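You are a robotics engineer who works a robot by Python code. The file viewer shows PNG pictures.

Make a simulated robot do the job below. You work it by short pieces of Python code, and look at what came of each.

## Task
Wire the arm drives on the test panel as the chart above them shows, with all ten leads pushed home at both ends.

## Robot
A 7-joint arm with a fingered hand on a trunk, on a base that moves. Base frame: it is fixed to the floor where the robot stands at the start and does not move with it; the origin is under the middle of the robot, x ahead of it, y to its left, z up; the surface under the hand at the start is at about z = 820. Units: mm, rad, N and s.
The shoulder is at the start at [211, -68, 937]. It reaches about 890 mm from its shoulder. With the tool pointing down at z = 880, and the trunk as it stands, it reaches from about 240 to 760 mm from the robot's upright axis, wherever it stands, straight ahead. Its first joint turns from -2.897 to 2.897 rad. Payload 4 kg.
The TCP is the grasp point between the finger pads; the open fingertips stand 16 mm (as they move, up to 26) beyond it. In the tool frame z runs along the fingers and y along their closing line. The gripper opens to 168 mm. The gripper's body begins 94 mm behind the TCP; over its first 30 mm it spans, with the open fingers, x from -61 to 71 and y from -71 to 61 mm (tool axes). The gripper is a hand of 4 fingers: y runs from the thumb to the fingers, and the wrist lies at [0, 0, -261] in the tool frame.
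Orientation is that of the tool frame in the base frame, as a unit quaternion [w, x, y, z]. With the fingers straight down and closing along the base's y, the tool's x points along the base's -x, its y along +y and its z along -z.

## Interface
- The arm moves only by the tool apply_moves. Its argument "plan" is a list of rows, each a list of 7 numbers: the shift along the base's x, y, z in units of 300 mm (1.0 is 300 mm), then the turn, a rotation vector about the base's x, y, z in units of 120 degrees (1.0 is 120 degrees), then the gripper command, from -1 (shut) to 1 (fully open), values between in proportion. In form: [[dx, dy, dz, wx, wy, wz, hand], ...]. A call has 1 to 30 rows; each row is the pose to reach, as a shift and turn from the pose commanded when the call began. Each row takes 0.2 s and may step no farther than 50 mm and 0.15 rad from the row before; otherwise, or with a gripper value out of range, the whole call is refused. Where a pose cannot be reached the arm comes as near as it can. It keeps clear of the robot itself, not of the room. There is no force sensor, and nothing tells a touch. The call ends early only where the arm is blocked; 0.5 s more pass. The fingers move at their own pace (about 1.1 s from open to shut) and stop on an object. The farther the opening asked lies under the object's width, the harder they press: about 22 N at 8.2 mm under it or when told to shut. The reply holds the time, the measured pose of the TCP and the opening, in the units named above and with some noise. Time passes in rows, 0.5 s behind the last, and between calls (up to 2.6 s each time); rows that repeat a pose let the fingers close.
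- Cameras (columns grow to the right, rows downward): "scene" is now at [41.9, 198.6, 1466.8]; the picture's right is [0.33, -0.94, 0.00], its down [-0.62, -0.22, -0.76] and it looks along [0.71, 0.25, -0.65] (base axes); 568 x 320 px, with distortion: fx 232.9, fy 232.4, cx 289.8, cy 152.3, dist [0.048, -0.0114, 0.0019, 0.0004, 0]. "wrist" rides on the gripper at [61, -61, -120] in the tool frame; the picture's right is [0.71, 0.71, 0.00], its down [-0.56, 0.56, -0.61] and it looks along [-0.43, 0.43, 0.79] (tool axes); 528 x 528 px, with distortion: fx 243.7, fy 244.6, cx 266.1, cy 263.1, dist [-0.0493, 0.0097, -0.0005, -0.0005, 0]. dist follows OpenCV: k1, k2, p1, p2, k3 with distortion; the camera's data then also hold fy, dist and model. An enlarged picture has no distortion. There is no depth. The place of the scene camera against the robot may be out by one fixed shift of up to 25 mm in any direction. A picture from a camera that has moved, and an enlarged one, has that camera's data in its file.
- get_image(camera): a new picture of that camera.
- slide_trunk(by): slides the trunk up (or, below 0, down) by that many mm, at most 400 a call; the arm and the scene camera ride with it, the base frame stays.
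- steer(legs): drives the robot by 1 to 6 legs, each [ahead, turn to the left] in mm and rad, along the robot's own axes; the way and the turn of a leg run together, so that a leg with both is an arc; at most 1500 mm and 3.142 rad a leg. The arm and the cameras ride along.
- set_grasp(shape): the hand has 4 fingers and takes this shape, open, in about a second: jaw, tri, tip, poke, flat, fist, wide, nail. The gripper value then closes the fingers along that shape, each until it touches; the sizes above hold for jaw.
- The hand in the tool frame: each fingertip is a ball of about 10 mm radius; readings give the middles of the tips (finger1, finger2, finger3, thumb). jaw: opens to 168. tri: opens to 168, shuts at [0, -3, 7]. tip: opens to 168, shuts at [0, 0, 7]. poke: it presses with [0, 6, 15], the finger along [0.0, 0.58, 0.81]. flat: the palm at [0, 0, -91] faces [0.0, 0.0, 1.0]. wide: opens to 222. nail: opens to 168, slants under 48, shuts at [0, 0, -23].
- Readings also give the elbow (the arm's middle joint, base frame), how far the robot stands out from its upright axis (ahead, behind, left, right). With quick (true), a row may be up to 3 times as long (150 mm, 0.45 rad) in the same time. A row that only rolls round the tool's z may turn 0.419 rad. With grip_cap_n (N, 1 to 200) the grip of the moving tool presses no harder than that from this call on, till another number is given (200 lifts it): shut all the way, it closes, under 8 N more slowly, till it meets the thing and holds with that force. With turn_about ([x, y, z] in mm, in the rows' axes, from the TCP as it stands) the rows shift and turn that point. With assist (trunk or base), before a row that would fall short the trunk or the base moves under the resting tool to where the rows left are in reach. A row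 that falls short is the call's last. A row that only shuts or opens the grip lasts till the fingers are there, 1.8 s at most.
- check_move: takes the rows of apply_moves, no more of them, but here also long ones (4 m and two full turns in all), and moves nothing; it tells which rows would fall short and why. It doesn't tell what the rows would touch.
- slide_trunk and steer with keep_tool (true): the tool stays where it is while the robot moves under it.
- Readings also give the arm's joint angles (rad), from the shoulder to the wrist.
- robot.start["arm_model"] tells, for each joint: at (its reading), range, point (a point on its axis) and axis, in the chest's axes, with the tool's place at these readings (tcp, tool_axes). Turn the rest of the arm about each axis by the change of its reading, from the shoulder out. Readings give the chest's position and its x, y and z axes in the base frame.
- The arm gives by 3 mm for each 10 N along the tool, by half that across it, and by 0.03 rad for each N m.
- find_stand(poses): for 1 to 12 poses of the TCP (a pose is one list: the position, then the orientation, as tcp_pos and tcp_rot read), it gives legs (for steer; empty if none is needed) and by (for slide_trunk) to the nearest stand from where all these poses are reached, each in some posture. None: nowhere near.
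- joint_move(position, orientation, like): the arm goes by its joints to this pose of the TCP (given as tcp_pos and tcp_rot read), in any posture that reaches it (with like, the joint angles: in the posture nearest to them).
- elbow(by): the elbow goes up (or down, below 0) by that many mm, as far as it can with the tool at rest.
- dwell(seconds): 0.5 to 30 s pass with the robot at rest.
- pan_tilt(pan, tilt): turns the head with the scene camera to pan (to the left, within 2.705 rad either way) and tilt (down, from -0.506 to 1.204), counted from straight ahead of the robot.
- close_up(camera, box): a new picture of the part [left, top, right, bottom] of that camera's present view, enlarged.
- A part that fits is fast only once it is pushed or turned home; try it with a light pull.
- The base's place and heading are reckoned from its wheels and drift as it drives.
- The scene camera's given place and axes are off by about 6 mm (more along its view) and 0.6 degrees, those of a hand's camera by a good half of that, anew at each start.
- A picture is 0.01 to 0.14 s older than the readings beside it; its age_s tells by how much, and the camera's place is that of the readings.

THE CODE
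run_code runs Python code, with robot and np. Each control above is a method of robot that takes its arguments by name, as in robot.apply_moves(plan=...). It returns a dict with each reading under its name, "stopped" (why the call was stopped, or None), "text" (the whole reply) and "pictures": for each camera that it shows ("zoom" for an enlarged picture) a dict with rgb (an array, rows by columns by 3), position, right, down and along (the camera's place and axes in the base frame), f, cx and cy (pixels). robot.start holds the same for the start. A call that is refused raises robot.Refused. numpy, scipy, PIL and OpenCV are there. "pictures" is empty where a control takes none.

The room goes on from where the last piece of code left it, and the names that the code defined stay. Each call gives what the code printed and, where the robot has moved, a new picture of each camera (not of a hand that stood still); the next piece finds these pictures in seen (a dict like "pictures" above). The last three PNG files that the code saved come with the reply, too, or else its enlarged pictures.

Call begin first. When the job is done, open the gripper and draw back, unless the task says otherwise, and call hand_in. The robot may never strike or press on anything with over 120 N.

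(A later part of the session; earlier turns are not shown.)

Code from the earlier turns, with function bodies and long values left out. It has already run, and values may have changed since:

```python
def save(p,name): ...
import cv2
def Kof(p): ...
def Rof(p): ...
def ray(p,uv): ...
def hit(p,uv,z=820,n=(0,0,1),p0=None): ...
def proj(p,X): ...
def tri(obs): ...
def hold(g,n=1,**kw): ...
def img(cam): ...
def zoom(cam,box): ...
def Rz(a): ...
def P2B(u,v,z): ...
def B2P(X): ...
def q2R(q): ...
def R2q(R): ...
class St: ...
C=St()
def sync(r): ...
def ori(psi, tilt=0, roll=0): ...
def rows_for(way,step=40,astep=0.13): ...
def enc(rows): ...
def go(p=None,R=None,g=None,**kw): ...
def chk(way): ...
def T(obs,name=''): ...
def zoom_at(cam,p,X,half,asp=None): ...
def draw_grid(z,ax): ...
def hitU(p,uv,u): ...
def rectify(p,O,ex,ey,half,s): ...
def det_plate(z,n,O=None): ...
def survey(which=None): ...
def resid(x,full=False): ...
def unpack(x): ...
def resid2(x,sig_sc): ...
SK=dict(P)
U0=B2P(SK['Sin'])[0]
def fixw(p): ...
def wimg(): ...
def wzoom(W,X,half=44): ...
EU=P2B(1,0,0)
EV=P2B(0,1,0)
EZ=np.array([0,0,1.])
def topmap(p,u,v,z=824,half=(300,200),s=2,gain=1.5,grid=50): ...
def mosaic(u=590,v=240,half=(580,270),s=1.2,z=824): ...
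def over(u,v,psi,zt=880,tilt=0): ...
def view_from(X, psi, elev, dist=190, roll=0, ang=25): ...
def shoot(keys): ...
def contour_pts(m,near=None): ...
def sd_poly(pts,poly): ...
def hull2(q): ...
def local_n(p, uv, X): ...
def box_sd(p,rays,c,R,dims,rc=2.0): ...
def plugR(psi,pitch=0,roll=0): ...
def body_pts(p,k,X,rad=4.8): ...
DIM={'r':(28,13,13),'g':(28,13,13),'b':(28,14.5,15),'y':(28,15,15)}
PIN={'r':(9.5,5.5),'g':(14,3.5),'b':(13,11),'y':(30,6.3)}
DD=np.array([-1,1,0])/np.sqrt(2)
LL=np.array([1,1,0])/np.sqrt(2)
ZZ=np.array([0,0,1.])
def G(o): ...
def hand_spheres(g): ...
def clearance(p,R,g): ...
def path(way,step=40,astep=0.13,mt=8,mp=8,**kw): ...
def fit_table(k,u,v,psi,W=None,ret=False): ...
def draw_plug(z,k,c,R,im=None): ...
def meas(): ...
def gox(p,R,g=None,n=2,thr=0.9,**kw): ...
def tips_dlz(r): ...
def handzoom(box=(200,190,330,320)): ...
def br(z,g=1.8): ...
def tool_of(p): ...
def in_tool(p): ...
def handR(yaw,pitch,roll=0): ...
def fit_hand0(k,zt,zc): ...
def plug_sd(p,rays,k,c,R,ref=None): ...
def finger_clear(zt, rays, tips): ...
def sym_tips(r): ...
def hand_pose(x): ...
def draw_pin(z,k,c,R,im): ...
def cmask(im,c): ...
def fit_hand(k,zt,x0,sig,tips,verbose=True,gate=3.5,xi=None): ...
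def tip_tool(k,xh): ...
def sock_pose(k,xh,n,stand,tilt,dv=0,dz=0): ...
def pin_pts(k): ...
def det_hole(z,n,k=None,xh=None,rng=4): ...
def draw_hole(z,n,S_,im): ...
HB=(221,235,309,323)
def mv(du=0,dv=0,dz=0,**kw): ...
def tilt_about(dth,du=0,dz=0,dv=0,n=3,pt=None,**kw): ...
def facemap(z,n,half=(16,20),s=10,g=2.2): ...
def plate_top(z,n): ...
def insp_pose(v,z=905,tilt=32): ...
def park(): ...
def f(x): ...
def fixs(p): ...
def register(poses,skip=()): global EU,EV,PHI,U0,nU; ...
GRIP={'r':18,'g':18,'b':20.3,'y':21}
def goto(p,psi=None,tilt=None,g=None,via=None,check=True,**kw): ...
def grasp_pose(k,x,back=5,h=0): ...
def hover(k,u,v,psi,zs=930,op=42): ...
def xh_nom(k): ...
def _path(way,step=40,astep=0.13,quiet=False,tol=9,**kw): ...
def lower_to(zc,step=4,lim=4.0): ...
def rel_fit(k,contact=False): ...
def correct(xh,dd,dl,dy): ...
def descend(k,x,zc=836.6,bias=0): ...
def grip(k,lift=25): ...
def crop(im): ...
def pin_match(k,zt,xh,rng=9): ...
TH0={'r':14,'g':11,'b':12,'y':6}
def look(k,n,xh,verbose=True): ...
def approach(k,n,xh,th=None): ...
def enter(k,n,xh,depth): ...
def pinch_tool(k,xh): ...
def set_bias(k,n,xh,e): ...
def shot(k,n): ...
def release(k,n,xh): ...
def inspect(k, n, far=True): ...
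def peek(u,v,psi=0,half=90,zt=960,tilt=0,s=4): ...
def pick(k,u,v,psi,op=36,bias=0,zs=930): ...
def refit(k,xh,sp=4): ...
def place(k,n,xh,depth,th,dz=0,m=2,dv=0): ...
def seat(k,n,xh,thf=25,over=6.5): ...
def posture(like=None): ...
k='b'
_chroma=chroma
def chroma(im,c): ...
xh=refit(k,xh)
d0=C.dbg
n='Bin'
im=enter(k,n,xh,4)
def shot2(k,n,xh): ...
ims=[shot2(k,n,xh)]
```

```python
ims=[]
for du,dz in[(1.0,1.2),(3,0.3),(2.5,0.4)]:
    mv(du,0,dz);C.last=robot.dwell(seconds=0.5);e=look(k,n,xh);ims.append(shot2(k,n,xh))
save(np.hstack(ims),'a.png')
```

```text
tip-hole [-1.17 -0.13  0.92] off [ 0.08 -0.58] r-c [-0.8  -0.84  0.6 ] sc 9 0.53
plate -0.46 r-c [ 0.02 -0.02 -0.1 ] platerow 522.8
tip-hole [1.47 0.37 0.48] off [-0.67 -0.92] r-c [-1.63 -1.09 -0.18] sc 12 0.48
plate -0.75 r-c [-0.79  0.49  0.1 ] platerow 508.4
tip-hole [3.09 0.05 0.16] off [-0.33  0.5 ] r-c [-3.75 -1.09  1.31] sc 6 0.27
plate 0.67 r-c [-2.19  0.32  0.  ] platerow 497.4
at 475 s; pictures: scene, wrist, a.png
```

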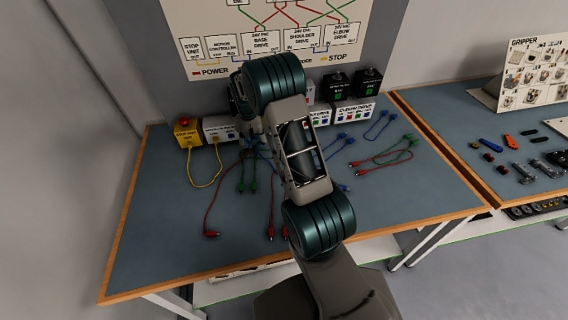

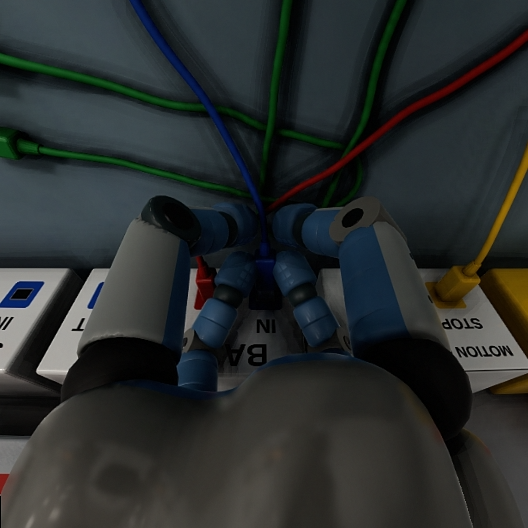

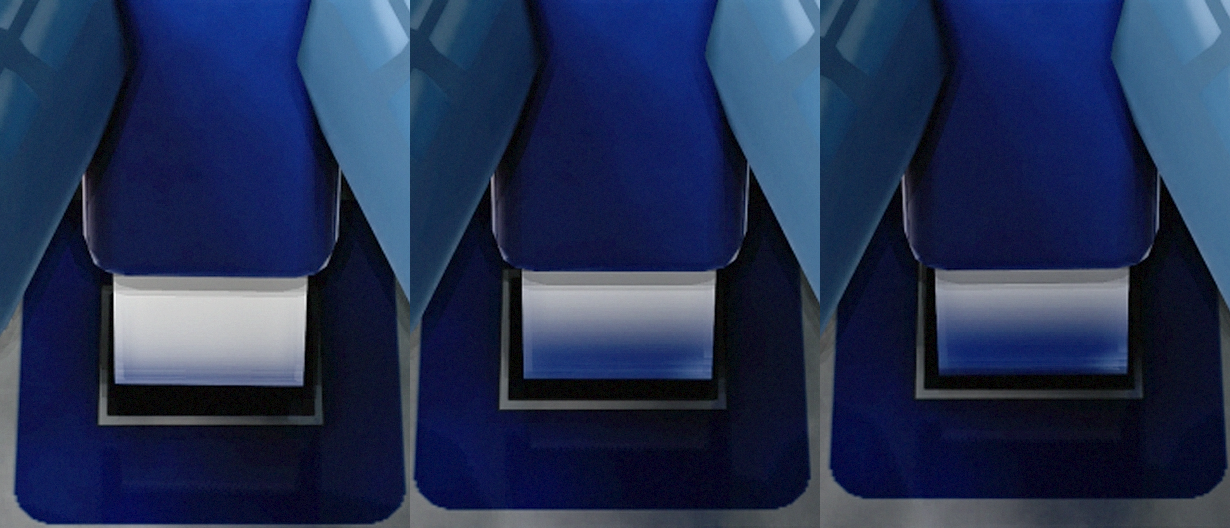

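```python
C.bias=np.array([-1.5,-0.6,0.4]);ims=[]
print(place(k,n,xh,5,18,-2.5,m=4));ims.append(shot(k,n))
print(place(k,n,xh,5.5,25,1.2,m=4));ims.append(shot(k,n))
print(place(k,n,xh,8.5,25,1.2));ims.append(shot(k,n))
save(np.hstack(ims),'a.png')
```

```text
[-2.47  0.08 -0.58]
[-2.35 -1.03 -0.86]
[-2.26  0.22 -0.16]
at 480 s; pictures: scene, wrist, a.png
```

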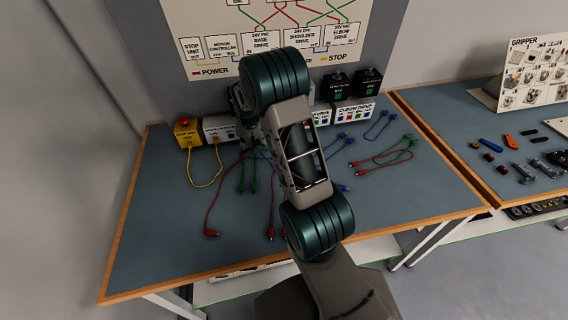

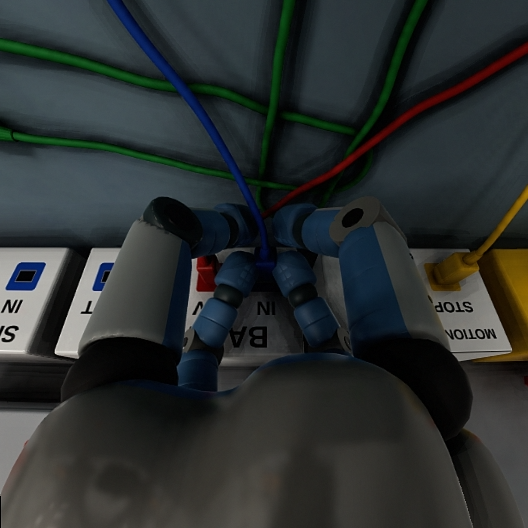

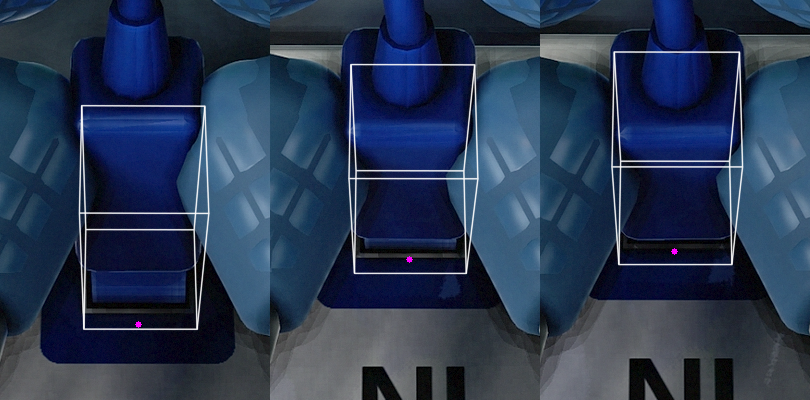

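```python
def push(k,n,xh,d,thf=25,over=6.5,dz=1.2):
    ims=[];L=PIN[k][0];o=[]
    while d<L+over-0.1:
        d=min(d+(5 if d<L-6 else 3),L+over);e=place(k,n,xh,d,thf,dz);o.append((d,e))
        if d>L+1: ims.append(shot(k,n))
        if e[0]<C.neutral[0]-6.5: print('resisting');break
    print('neutral',C.neutral,*['%s %s'%(a,np.round(b,1)) for a,b in o]);C.depth=d;return ims
ims=push(k,n,xh,8.5,dz=1.6);save(np.hstack(ims),'a.png')
```

```text
neutral [-1.47 -0.52  1.39] 11.5 [-4.3 -2.2 -0.9] 14.5 [-5.  -0.6 -0.4] 17.5 [-5.2 -0.6 -0.2] 19.5 [-5.5 -0.6 -0.2]
at 485 s; pictures: scene, wrist, a.png
```

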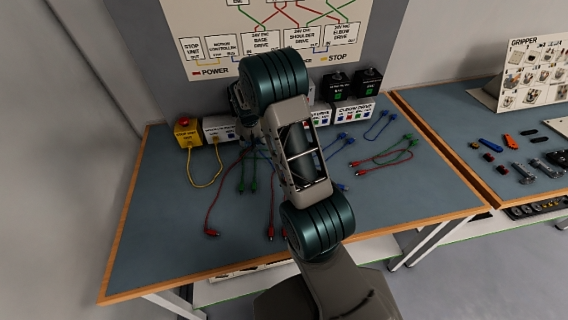

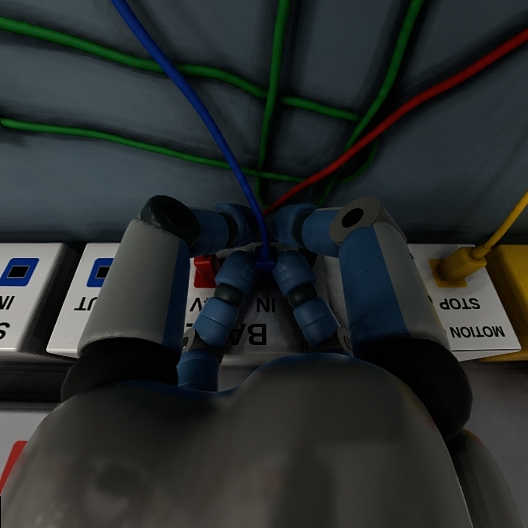

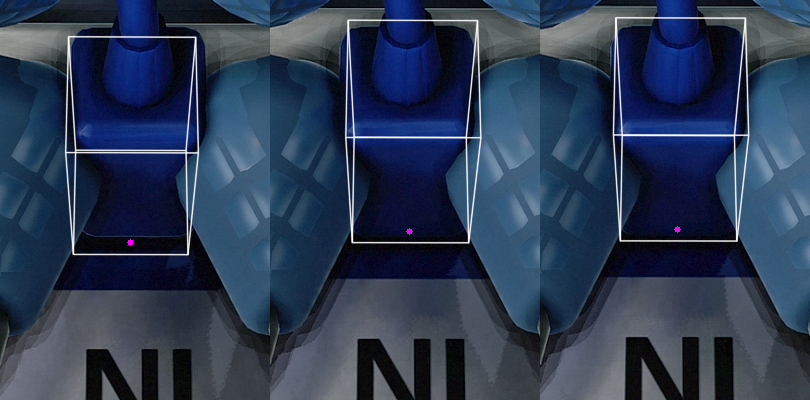

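```python
print(place(k,n,xh,21,25,1.6));a=shot(k,n);b=release(k,n,xh);save(np.hstack([a,b]),'a.png')
goto(P2B(640,300,960),0,5,mp=2)
save(peek(520,80,half=110,s=3),'b.png')
```

```text
[-6.58 -0.61 -0.46]
at 493 s; pictures: scene, wrist, a.png, b.png
```

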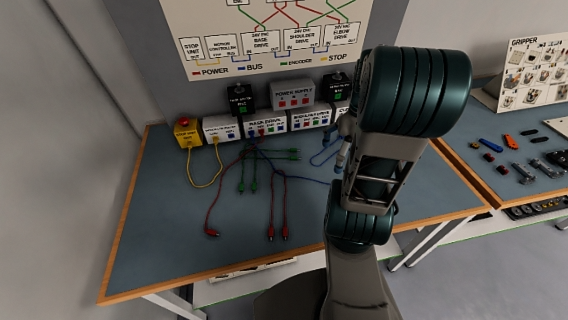

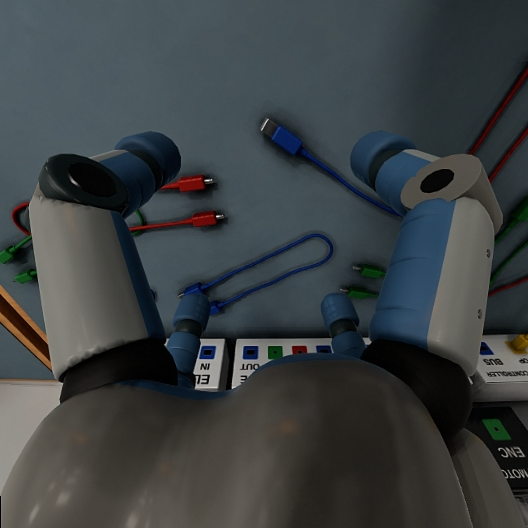

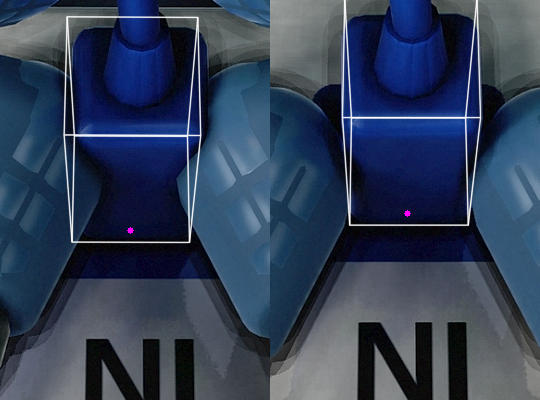

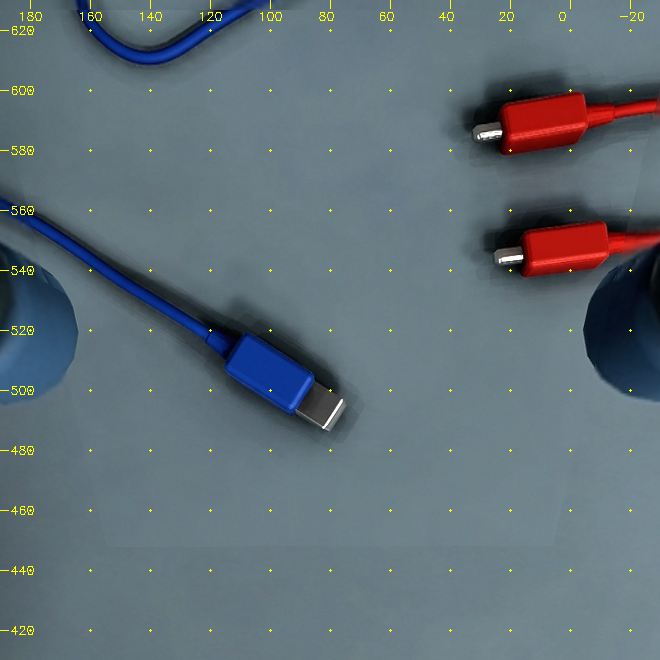

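```python
def enter(k,n,xh,depth):
    e=C.e;mv(0.5-e[0],-e[1]*0.6,-e[2]*0.6+0.2,step=2.5);robot.dwell(seconds=0.5);e=look(k,n,xh)
    if abs(e[1])>2 or abs(e[2])>2: e[1]=e[2]=0
    mv(depth-e[0],-e[1]*0.6,-e[2]*0.6+0.3,step=2.5);robot.dwell(seconds=0.5);C.depth=depth;e=look(k,n,xh)
    b=e-B2P(C.p+C.R@tip_tool(k,xh)-SK[n])
    if np.abs(b-C.bias).max()<2.5: C.bias=0.5*(C.bias+b)
    print('bias',C.bias);return crop(C.dbg)
ENT={'r':3.2,'g':4.5,'b':3.8,'y':7}
def bring(k,n,xh,stand=140):
    p,R=sock_pose(k,xh,n,stand,TH0[k]);p[2]=max(p[2]+25,C.p[2]*0);goto(p,-xh[3],TH0[k],step=15)
    xh=refit(k,xh);d0=C.dbg
    ims=approach(k,n,xh,th=TH0[k]-min(xh[4],0)*0.5);set_bias(k,n,xh,C.e);ims.append(enter(k,n,xh,ENT[k]));C.bim=np.hstack([d0]+ims);return xh
k='b';xh=pick(k,505,100,-123);save(C.pim,'b.png')
goto(P2B(540,170,1000),-80,0,step=20);goto(P2B(610,400,1080),-10,10,step=20);goto(P2B(620,450,1000),0,10,step=20)
n='MCbus';xh=bring(k,n,xh);save(C.bim,'a.png')
```

```text
plug b [ 518.29  120.13 -120.39] inl 0.54
hand [24.67 -1.35 28.15 -4.5  -0.   -0.  ] n 152 inl 0.54 tip [51.58 -3.47 28.15]
hand [24.55 -0.41 28.99  3.91 -0.   -0.  ] n 174 inl 0.60 tip [51.49  1.43 28.99]
hand [31.61  0.14 10.6   0.67  0.   -0.01] n 214 inl 0.64 tip [58.61  0.46 10.6 ]
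hand [33.33 -1.1  10.6  -0.88  0.   -0.02] n 292 inl 0.67 tip [60.33 -1.51 10.6 ]
tcp z 836.5 [6.6 5.4 7.7 7.4]
[[-12.9, 13.6, 6.0], [13.7, 13.4, 6.7], [14.7, -13.9, 7.5], [-13.4, -13.6, 6.4]]
hand [23.49 -3.16 10.6  -6.44 -0.01  0.12] n 151 inl 0.38 tip [50.32 -6.19 10.61]
Traceback (most recent call last):
  File "code73", line 11, in bring
    xh=refit(k,xh);d0=C.dbg
  File "code61", line 4, in refit
    xh=fit_hand(k,zt,xh,np.array([3,2,0.1,5,0.3,1]),tips,verbose=False);a=crop(C.dbg)
  File "code35", line 21, in fit_hand
    for q,ee in zip(proj(zt,zt['position']+ra*100),e): cv2.circle(im,(int(round(q[0])),int(round(q[1]))),1,(0,255,0) if abs(ee)<0.3 else (255,255,0),-1)
                    ~~~~^^^^^^^^^^^^^^^^^^^^^^^^^^
  File "code4", line 25, in proj
    return uv.reshape(-1,2).squeeze()
           ^^^^^^^^^^
AttributeError: 'NoneType' object has no attribute 'reshape'
at 522 s; pictures: scene, wrist, b.png
```

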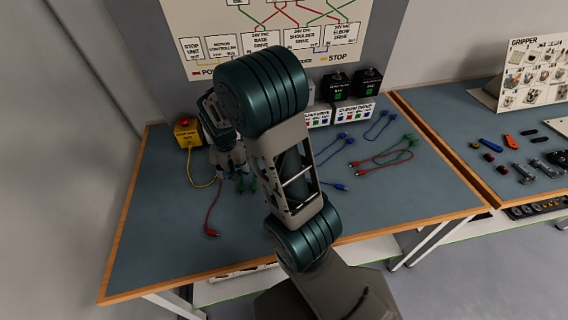

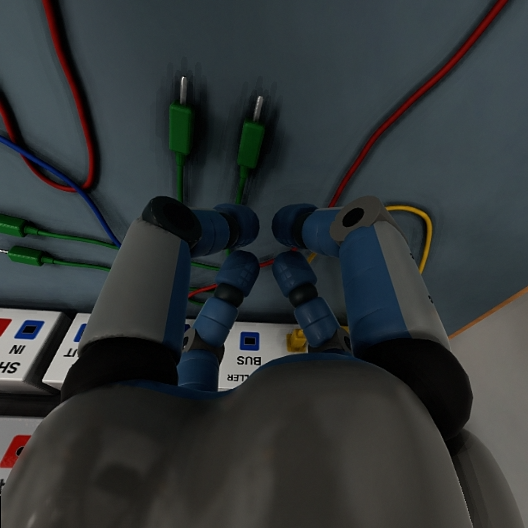

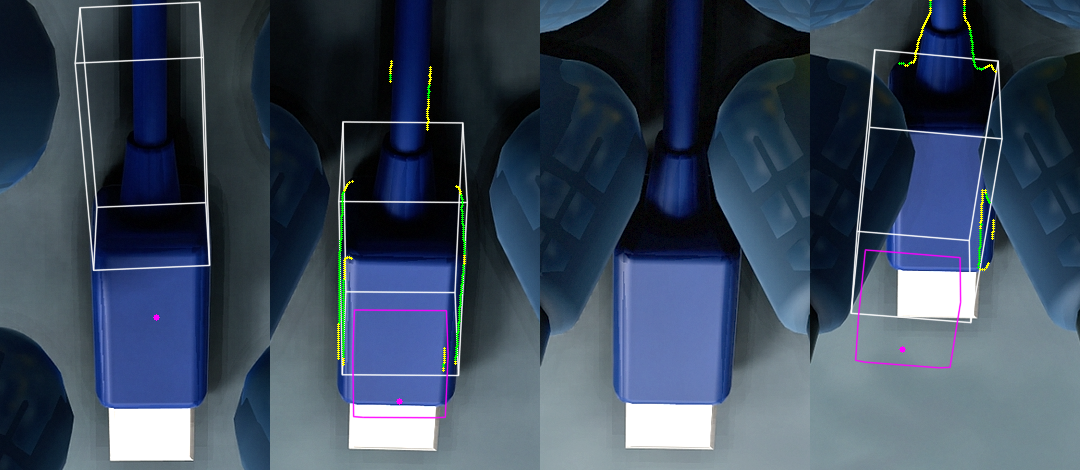

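```python
def chroma(im,c):
    if c!='b': return _chroma(im,c)
    f=cv2.GaussianBlur(im.astype(np.float32),(0,0),1.2);R,G_,B=f[...,0],f[...,1],f[...,2];s=R+G_+B+8
    return np.minimum((B-2.5*G_+1.5*R)/s-0.035,(B-1.25*R)/s-0.03)*2
goto(P2B(600,400,950),0,5)
x=hover('b',505,100,-123,op=36);z=handzoom((221,222,309,310))
save(np.hstack([C.dbg,z['rgb'],np.repeat((np.clip(chroma(z['rgb'],'b')*600+128,0,255)).astype(np.uint8)[...,None],3,2)]),'a.png')
```

```text
plug b [ 505.77  100.05 -122.65] inl 0.64
at 529 s; pictures: scene, wrist, a.png
```

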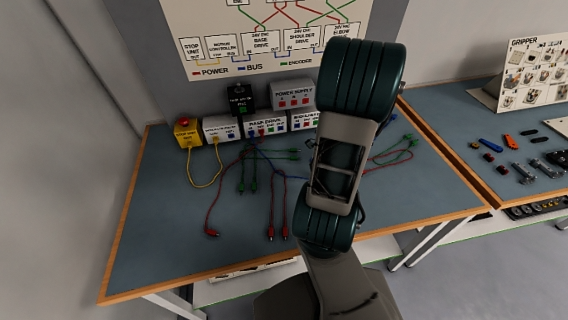

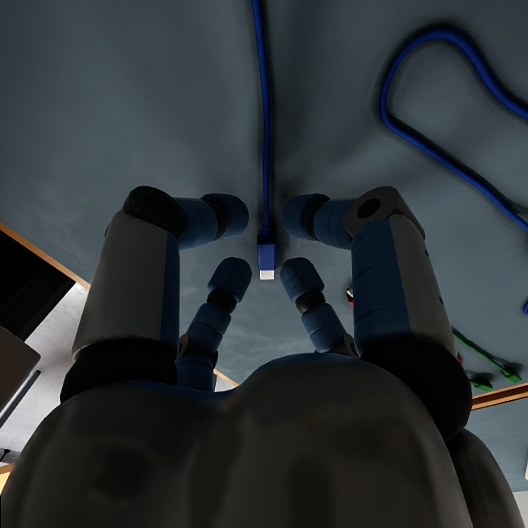

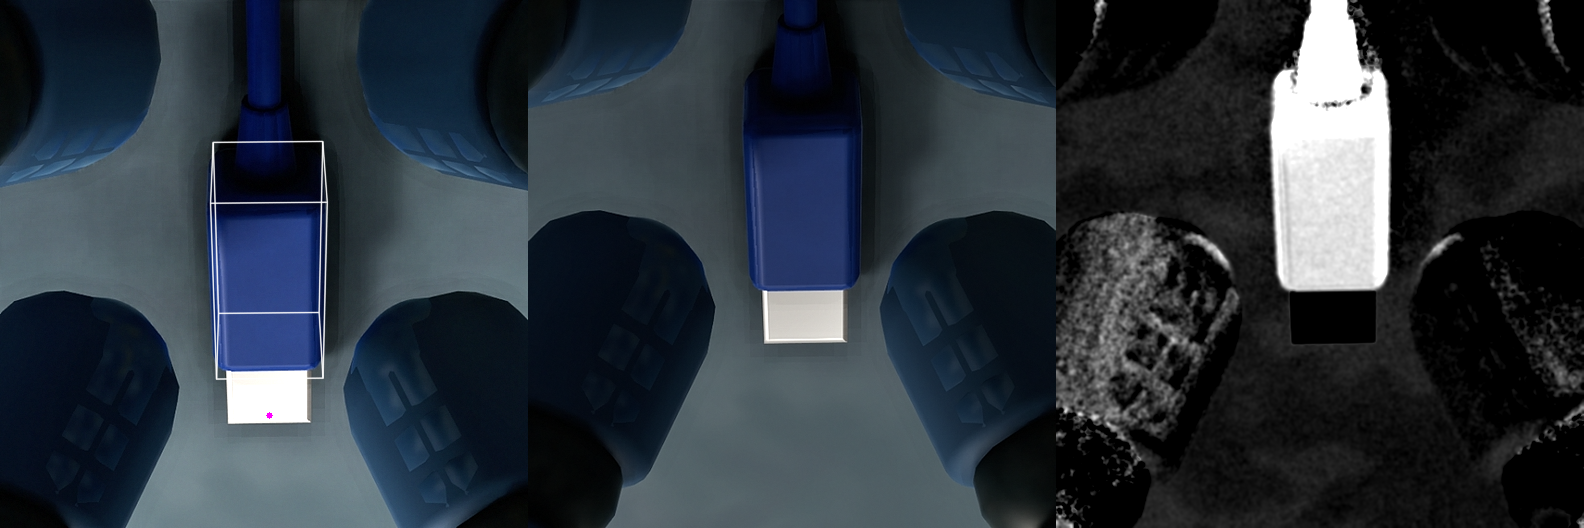

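```python
DIM['b']=(28,14.8,14.8);GRIP['b']=20.5
def pick(k,u,v,psi,op=36,bias=0,zs=930,x=None):
    if x is None:
        x=hover(k,u,v,psi,zs=zs,op=op)
        if np.hypot(x[0]-u,x[1]-v)>14 or abs(x[2]-psi)>30: save(C.dbg,'a.png');raise RuntimeError('hover fit off')
    a=crop(C.dbg)
    try:
        xh=descend(k,x,bias=bias);x0=xh_nom(k)
        if abs(xh[0]-x0[0]-1.2)>2.5 or abs(xh[1]+0.6)>2.5: raise RuntimeError('descend off')
    except RuntimeError as e: save(np.hstack([a,crop(C.dbg),crop(br(handzoom(HB)))]),'a.png');raise
    b=crop(C.dbg);xh,im=grip(k);C.pim=np.hstack([a,b,im]);save(C.pim,'b.png')
    T=tips_dlz(C.last)
    if abs(xh[0]-x0[0])>4 or abs(xh[1])>2 or abs(xh[3])>5: raise RuntimeError('grip off')
    return xh
xh=pick(k,0,0,0,x=x)
goto(P2B(540,170,1000),-80,0,step=20);goto(P2B(610,400,1080),-10,10,step=20);goto(P2B(620,450,1000),0,10,step=20)
n='MCbus';xh=bring(k,n,xh);save(C.bim,'a.png')
```

```text
hand [23.93 -1.32 29.14  0.35  0.01 -0.02] n 361 inl 0.91 tip [50.93 -1.16 29.14]
hand [23.96 -1.79 10.5   0.54  0.   -0.11] n 377 inl 0.80 tip [50.96 -1.53 10.49]
tcp z 837.8 [7.6 6.8 6.  6.8]
[[-14.6, 13.9, 6.9], [15.5, 15.9, 7.4], [15.3, -14.4, 6.7], [-14.0, -13.7, 6.9]]
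hand [21.24 -0.59 10.53 -2.7  -0.11  0.02] n 204 inl 0.84 tip [48.21 -1.86 10.58]
refit [20.79 -0.52 10.6  -1.5  -0.91 -0.07] shift [ 1 -2] 3.02 tip [47.78 -1.23 11.03]
tip-hole [-13.56  -0.9    0.63] off [-0.58 -2.25] r-c [-1.51 -1.5  -1.07] sc 37 0.71
tip-hole [-8.81  0.17  0.22] off [-0.58 -1.33] r-c [-0.91 -1.32 -0.16] sc 31 0.65
tip-hole [-6.08 -0.06 -0.2 ] off [ 0.92 -0.58] r-c [-0.66  0.13  0.21] sc 24 0.61
tip-hole [-4.27 -0.12 -0.28] off [ 0.08 -1.5 ] r-c [-1.61 -0.85 -0.58] sc 22 0.57
tip-hole [-2.91 -0.19 -0.4 ] off [-0.08  0.67] r-c [-1.33 -1.18  0.77] sc 17 0.59
bias [-1.12 -1.1  -0.02]
tip-hole [0.59 0.37 0.34] off [ 1.17 -2.  ] r-c [-2.03  0.49 -1.1 ] sc 13 0.50
tip-hole [ 2.93  0.19 -0.28] off [-0.33 -1.08] r-c [-3.35 -0.98 -0.61] sc 9 0.50
bias [-1.51 -0.85 -0.23]
at 558 s; pictures: scene, wrist, b.png, a.png
```

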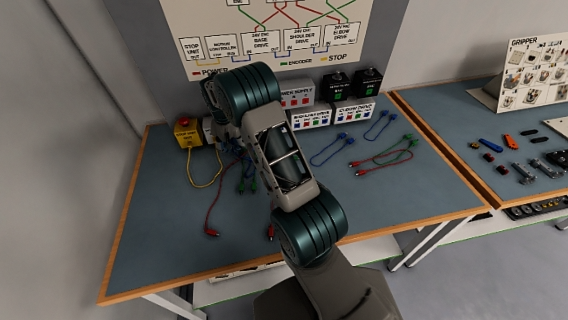

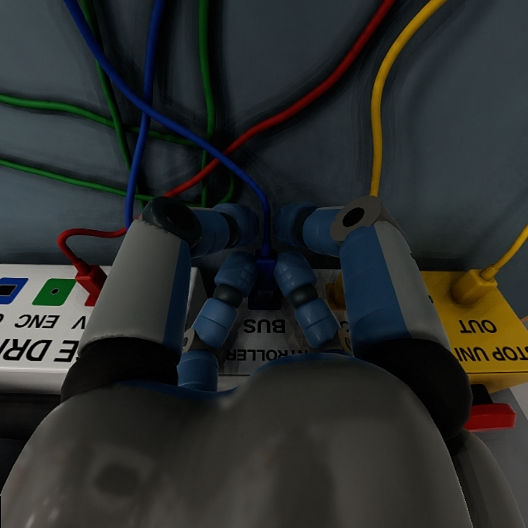

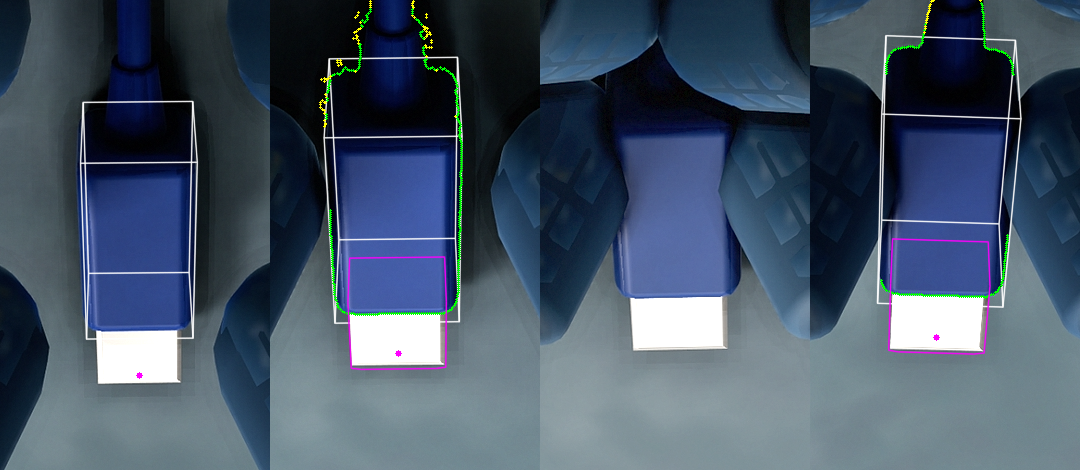

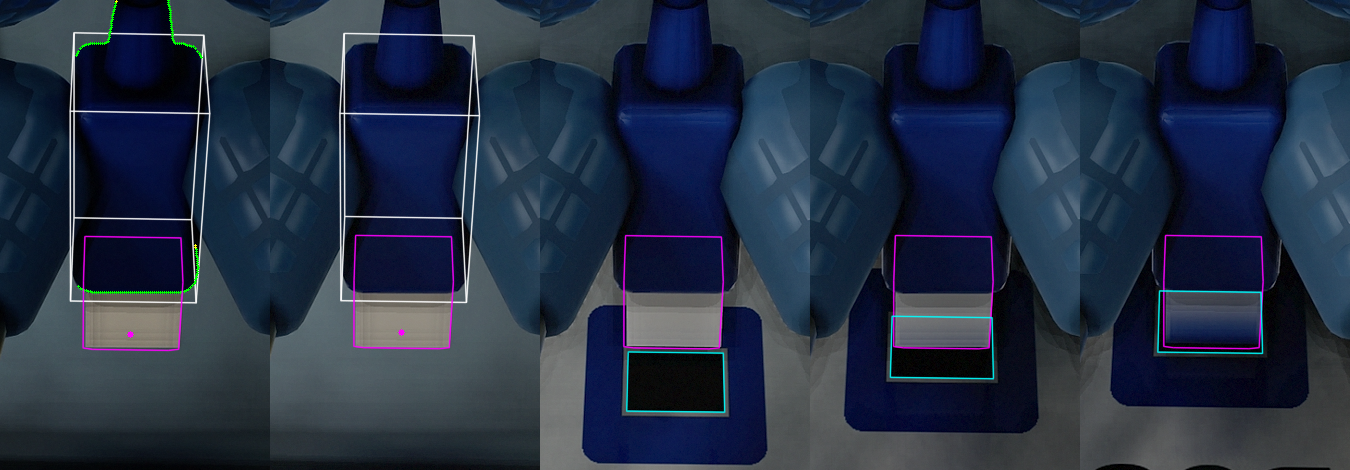

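```python
def seat(k,n,xh,thf=27,over=7.0):
    d=C.depth+1.5;e=place(k,n,xh,d,thf,1.2,m=8);print('pivot',e);ims=[shot(k,n)]
    ims+=push(k,n,xh,d,thf,over,1.4);return ims
ims=seat(k,n,xh);save(np.hstack(ims),'a.png')
```

```text
pivot [-1.24 -0.08  0.34]
neutral [-1.13 -0.81  0.06] 10.3 [-3.1  0.4  0.4] 13.3 [ 0.1 -0.7  0.5] 16.3 [-0.5 -0.8 -0.5] 19.3 [-2.5  0.3 -0.5] 20.0 [-2.3 -0.8 -0.4]
at 568 s; pictures: scene, wrist, a.png
```

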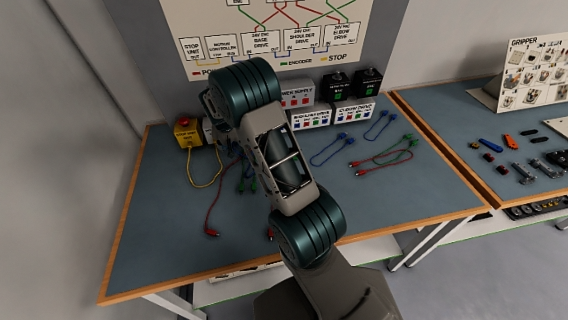

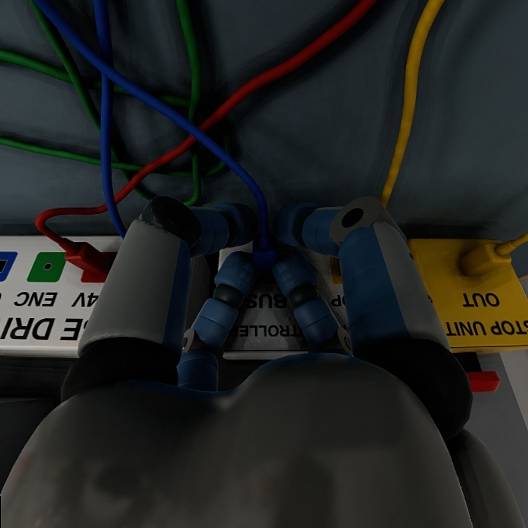

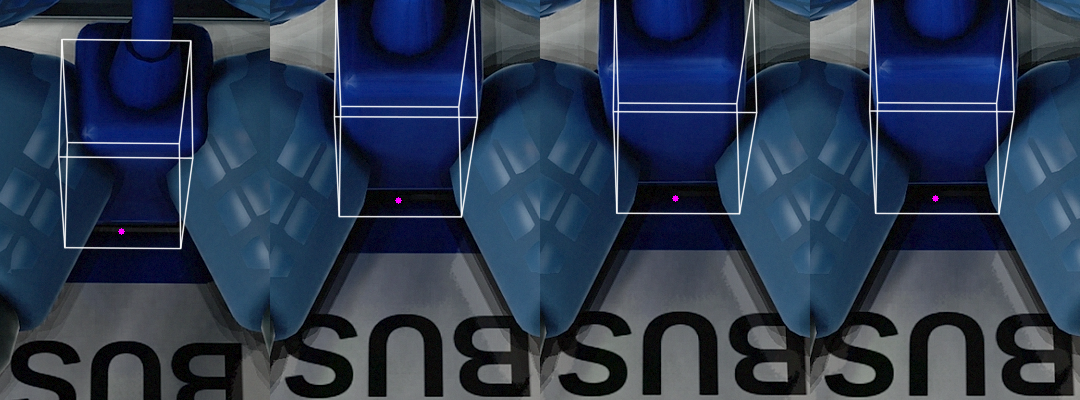

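```python
go(g=G(35),mp=-10,quiet=True,tol=12)
def at_pinch(k,n,u,dz,th=None,dv=0,m=2,g=None):
    th=C.tilt if th is None else th;pt=(GRIP[k]/2+10)/np.sqrt(2)*DD-0.6*LL+7*ZZ
    tgt=SK[n]+P2B(*(np.array([u,dv,dz])-C.bias));P0=C.p+C.R@pt;way=[]
    for i in range(1,m+1):
        R=ori(C.psi*(1-i/m),C.tilt+(th-C.tilt)*i/m);way.append((P0+(tgt-P0)*i/m-R@pt,R,g))
    r=path(way,mp=-10,quiet=True,tol=12);C.tilt=th;C.psi=0;r=robot.dwell(seconds=0.5);C.last=r
    return B2P(np.array(r['tcp_pos'])-C.p)
ims=[shot(k,n)];print(at_pinch(k,n,-29.5,3));ims.append(shot(k,n));print(at_pinch(k,n,-29.5,0));ims.append(shot(k,n));save(np.hstack(ims),'a.png')
```

```text
[-0.4  -0.42 -0.06]
[-0.83 -1.65 -0.16]
at 571 s; pictures: scene, wrist, a.png
```

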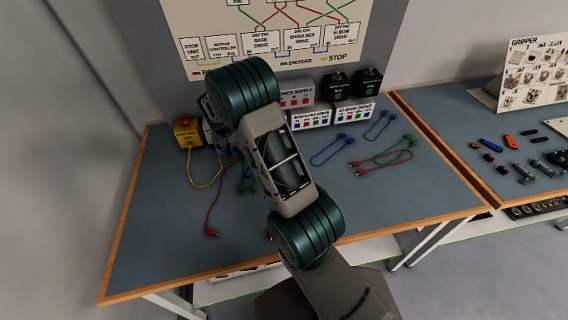

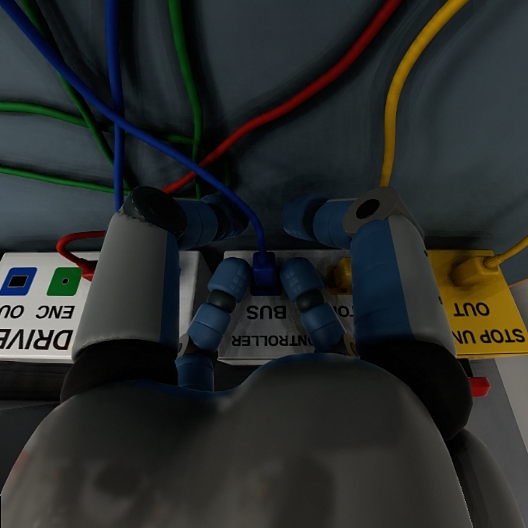

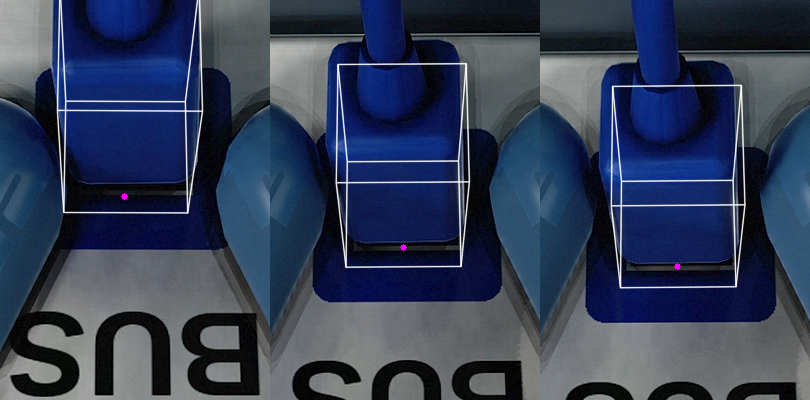

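```python
go(g=G(19),mp=-10,quiet=True);robot.dwell(seconds=0.5);ims=[shot(k,n)];print(tips_dlz(C.last).round(1).tolist())
for u_ in[-26,-23,-20,-18]:
    print(u_,at_pinch(k,n,u_,0.5),tips_dlz(C.last).round(1).tolist());ims.append(shot(k,n))
save(np.hstack(ims),'a.png')
```

```text
[[-7.1, 7.4, 1.8], [13.5, 12.2, 6.2], [14.2, -13.6, 6.3], [-8.6, -8.6, 2.6]]
-26 [-3.56 -0.96 -0.46] [[-10.5, 10.8, 5.2], [15.0, 15.3, 6.7], [14.6, -15.6, 7.0], [-10.7, -10.8, 5.0]]
-23 [-4.9   0.16 -0.06] [[-13.6, 13.1, 6.5], [14.2, 14.6, 7.5], [14.5, -13.6, 6.0], [-12.7, -12.4, 7.2]]
-20 [-5.46  1.1  -0.26] [[-13.6, 13.1, 6.5], [14.2, 14.6, 7.5], [14.5, -13.6, 6.0], [-12.7, -12.4, 7.2]]
-18 [-6.16  1.18 -0.66] [[-13.6, 13.1, 6.5], [14.2, 14.6, 7.5], [13.9, -14.0, 6.2], [-12.7, -12.4, 7.2]]
at 579 s; pictures: scene, wrist, a.png
```

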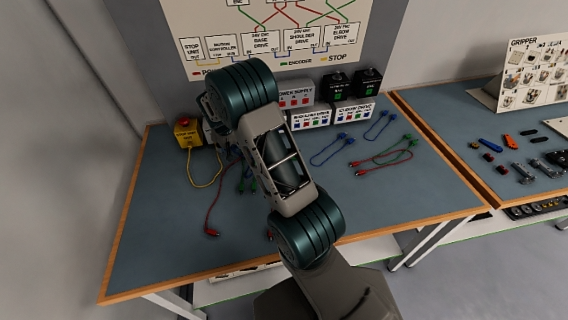

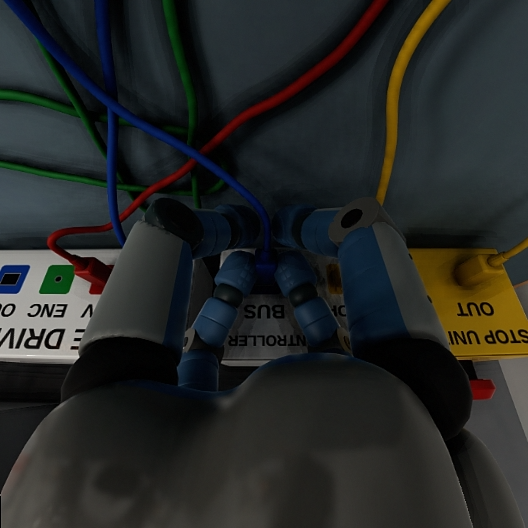

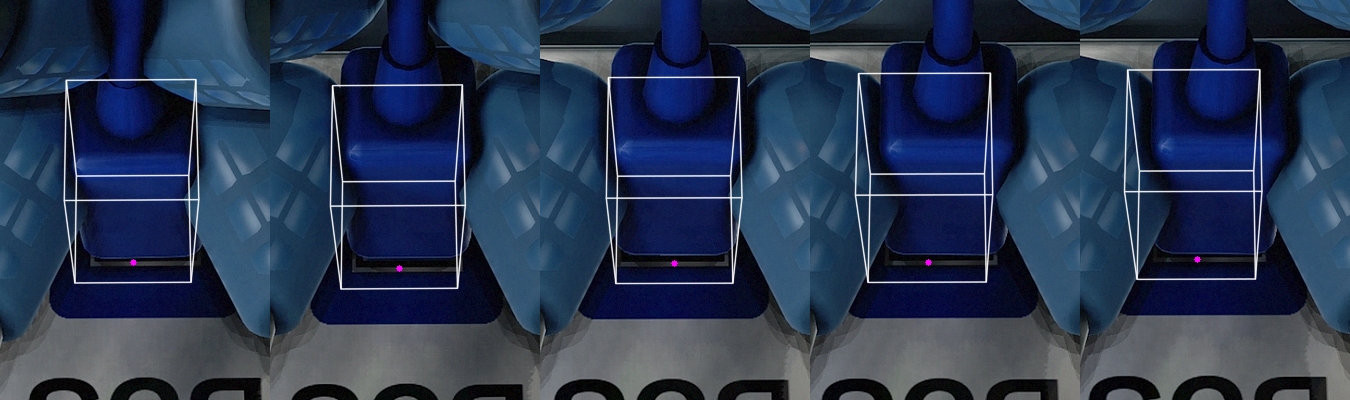

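```python
ims=[]
for u_,dz,dv in[(-27,0.5,0),(-26,2.5,-1.2),(-23.5,2.5,-1.2),(-21,2.5,-1.2),(-18.5,2.5,-1.2)]:
    print(u_,at_pinch(k,n,u_,dz,dv=dv));ims.append(shot(k,n))
save(np.hstack(ims),'a.png')
```

```text
-27 [-0.24  0.24 -0.76]
-26 [-0.68  0.61  0.14]
-23.5 [-1.28  0.9  -0.96]
-21 [-3.7  -0.08 -0.56]
-18.5 [-6.37  1.25  0.24]
at 586 s; pictures: scene, wrist, a.png
```

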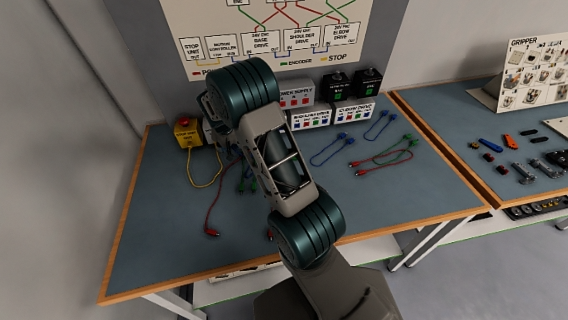

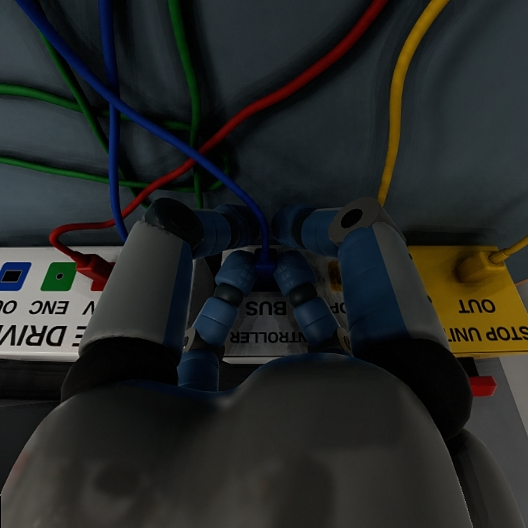

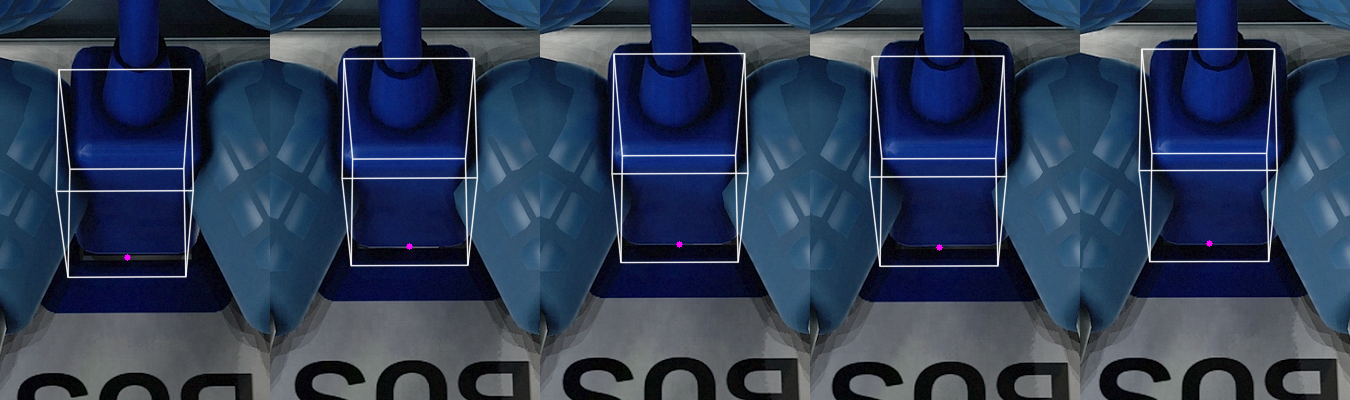

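```python
ims=[]
for u_,dz,dv in[(-16.5,2.5,-1.5),(-14.5,2.5,-1.5)]:
    e=at_pinch(k,n,u_,dz,dv=dv);print(u_,e,tips_dlz(C.last)[1:3].round(1).tolist(),clearance(np.array(C.last['tcp_pos']),C.R,C.g));ims.append(shot(k,n))
    if e[0]<-8: break
save(np.hstack(ims),'a.png')
```

```text
-16.5 [-4.11  0.7  -2.06] [[13.6, 12.9, 7.0], [12.9, -12.7, 6.9]] ((np.float64(18.1), 'tip'), (np.float64(6.4), 'knuckle'), np.float64(365.65464861874653))
-14.5 [-5.87  0.2  -0.16] [[13.6, 12.9, 7.0], [12.9, -12.7, 6.9]] ((np.float64(20.0), 'tip'), (np.float64(6.2), 'knuckle'), np.float64(366.1639765431902))
at 588 s; pictures: scene, wrist, a.png
```

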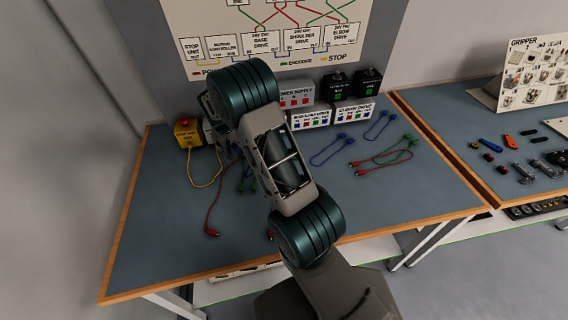

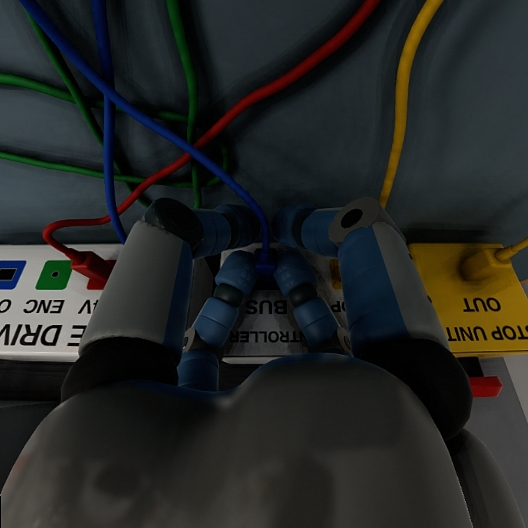

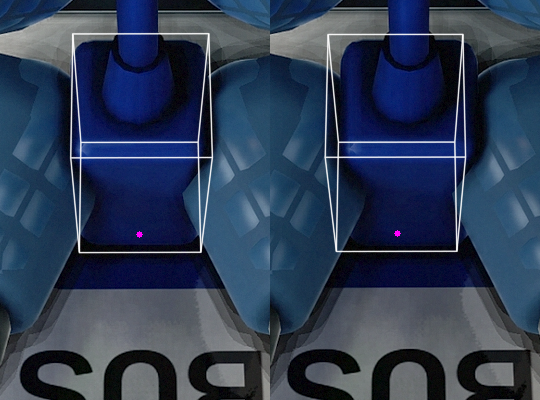

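```python
release(k,n,xh)
def inspect_all(ns,gap=52):
    goto(P2B(670,B2P(C.p)[1]*0.5+B2P(SK[ns[0]])[1]*0.5,max(960,C.p[2])),0,25,G(40),mp=0)
    z0=SK[ns[0]][2]+48
    path([(P2B(670,300,z0+50),ori(0,35,0),None),(None,ori(0,35,90),None),(None,ori(0,35,180),None)],quiet=True);ims=[]
    for n_ in ns:
        v=B2P(SK[n_])[1];ps=float(np.clip((v-300)/12,0,30));p=P2B(U0-gap,v,SK[n_][2]+48);R=ori(ps,32,180)
        if abs(B2P(C.p)[1]-v)>100: path([(P2B(U0-gap-15,v,p[2]+15),R,None)],quiet=True)
        path([(p,R,None)],quiet=True);robot.dwell(seconds=0.5);W=wimg();z=wzoom(W,SK[n_]-10*EU)
        im=br(dict(rgb=rectify(z,SK[n_]-9*EU+6.5*EZ,-EV,-EU,(15,22),8)),1.7);cv2.putText(im,n_,(4,345),0,0.7,(255,255,255),2);ims.append(im);C.zz[n_]=z
    path([(P2B(670,B2P(C.p)[1],C.p[2]+50),None,None),(P2B(670,300,C.p[2]+50),ori(0,35,180),None),(None,ori(0,35,90),None),(None,ori(0,25,0),None)],quiet=True);C.psi=0;C.tilt=25
    return ims
C.zz={}
ims=inspect_all(['B24','Bin','MCbus','MCstop','STOP']);save(np.hstack(ims),'a.png');print(C.last['joint angles'])
```

```text
Traceback (most recent call last):
  File "code81", line 14, in <module>
    ims=inspect_all(['B24','Bin','MCbus','MCstop','STOP']);save(np.hstack(ims),'a.png');print(C.last['joint angles'])
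  File "code81", line 9, in inspect_all
    path([(p,R,None)],quiet=True);robot.dwell(seconds=0.5);W=wimg();z=wzoom(W,SK[n_]-10*EU)
    ~~~~^^^^^^^^^^^^^^^^^^^^^^^^^
  File "code28", line 27, in path
    if t[0]<mt or pn[0]<mp or w<30: raise RuntimeError('clearance %s %s %s at %s'%(t,pn,w,B2P(p)))
                                    ^^^^^^^^^^^^^^^^^^^^^^^^^^^^^^^^^^^^^^^^^^^^^^^^^^^^^^^^^^^^^^
RuntimeError: clearance (np.float64(61.0), 'tip') (np.float64(7.9), 'knuckle') 219.77218374499842 at [759.33 585.51 908.2 ]
at 606 s; pictures: scene, wrist, 1216_zoom.png, 1220_zoom.png, 1224_zoom.png
```

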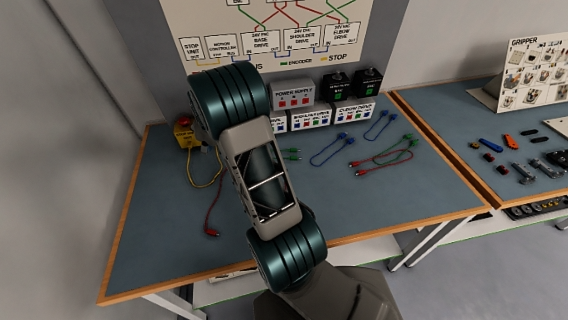

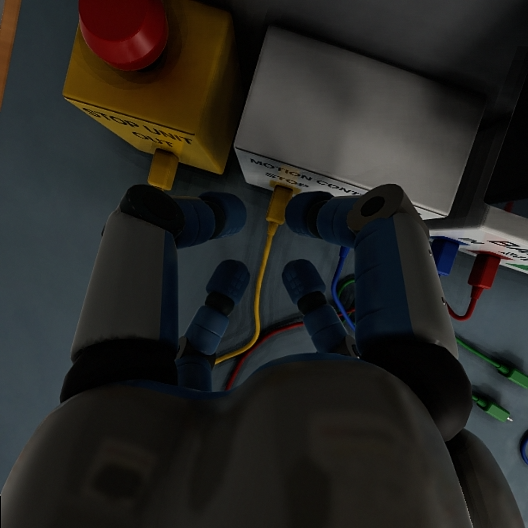

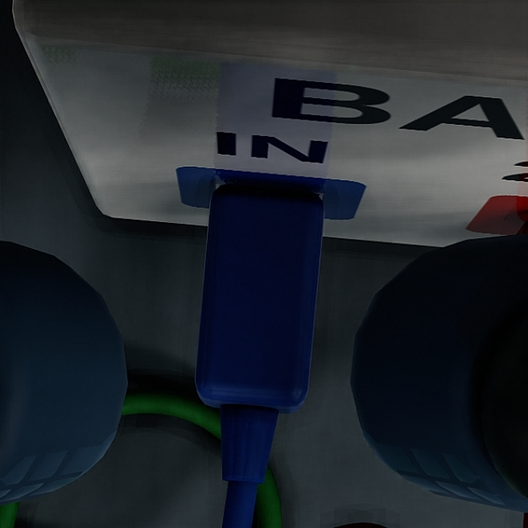

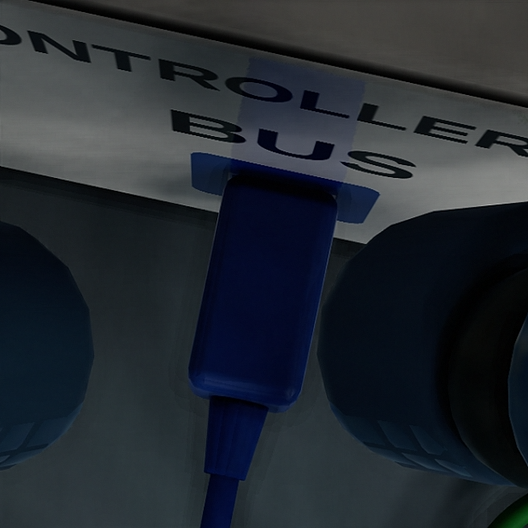

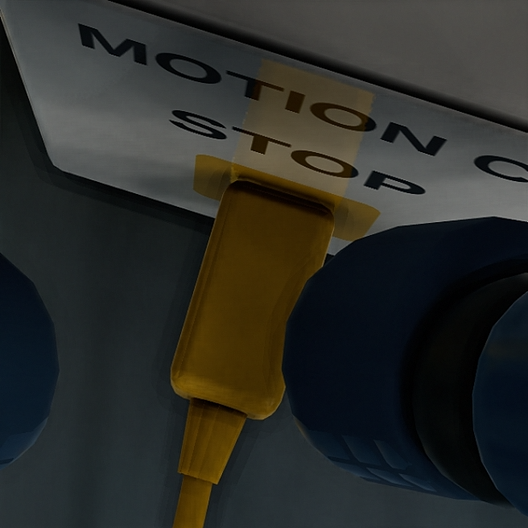

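```python
W=wimg();z=wzoom(W,SK['STOP']-10*EU);save(br(z,1.7),'b.png')
path([(P2B(670,500,960),None,None),(P2B(670,300,960),ori(0,35,180),None),(None,ori(0,35,90),None),(None,ori(0,25,0),None)],quiet=True);C.psi=0;C.tilt=25
def park():
    goto(P2B(B2P(C.p)[0]*0.5+270,B2P(C.p)[1],max(1000,C.p[2])),mp=0);goto(P2B(480,-170,1120),-50,10,G(36))
park();robot.pan_tilt(pan=-0.2,tilt=0.95);print(C.last['joint angles'])
save(mosaic(z=826),'a.png')
```

```text
[0.665, 0.288, 0.002, 1.585, -0.105, 1.382, -0.785]
at 619 s; pictures: scene, wrist, b.png, a.png
```

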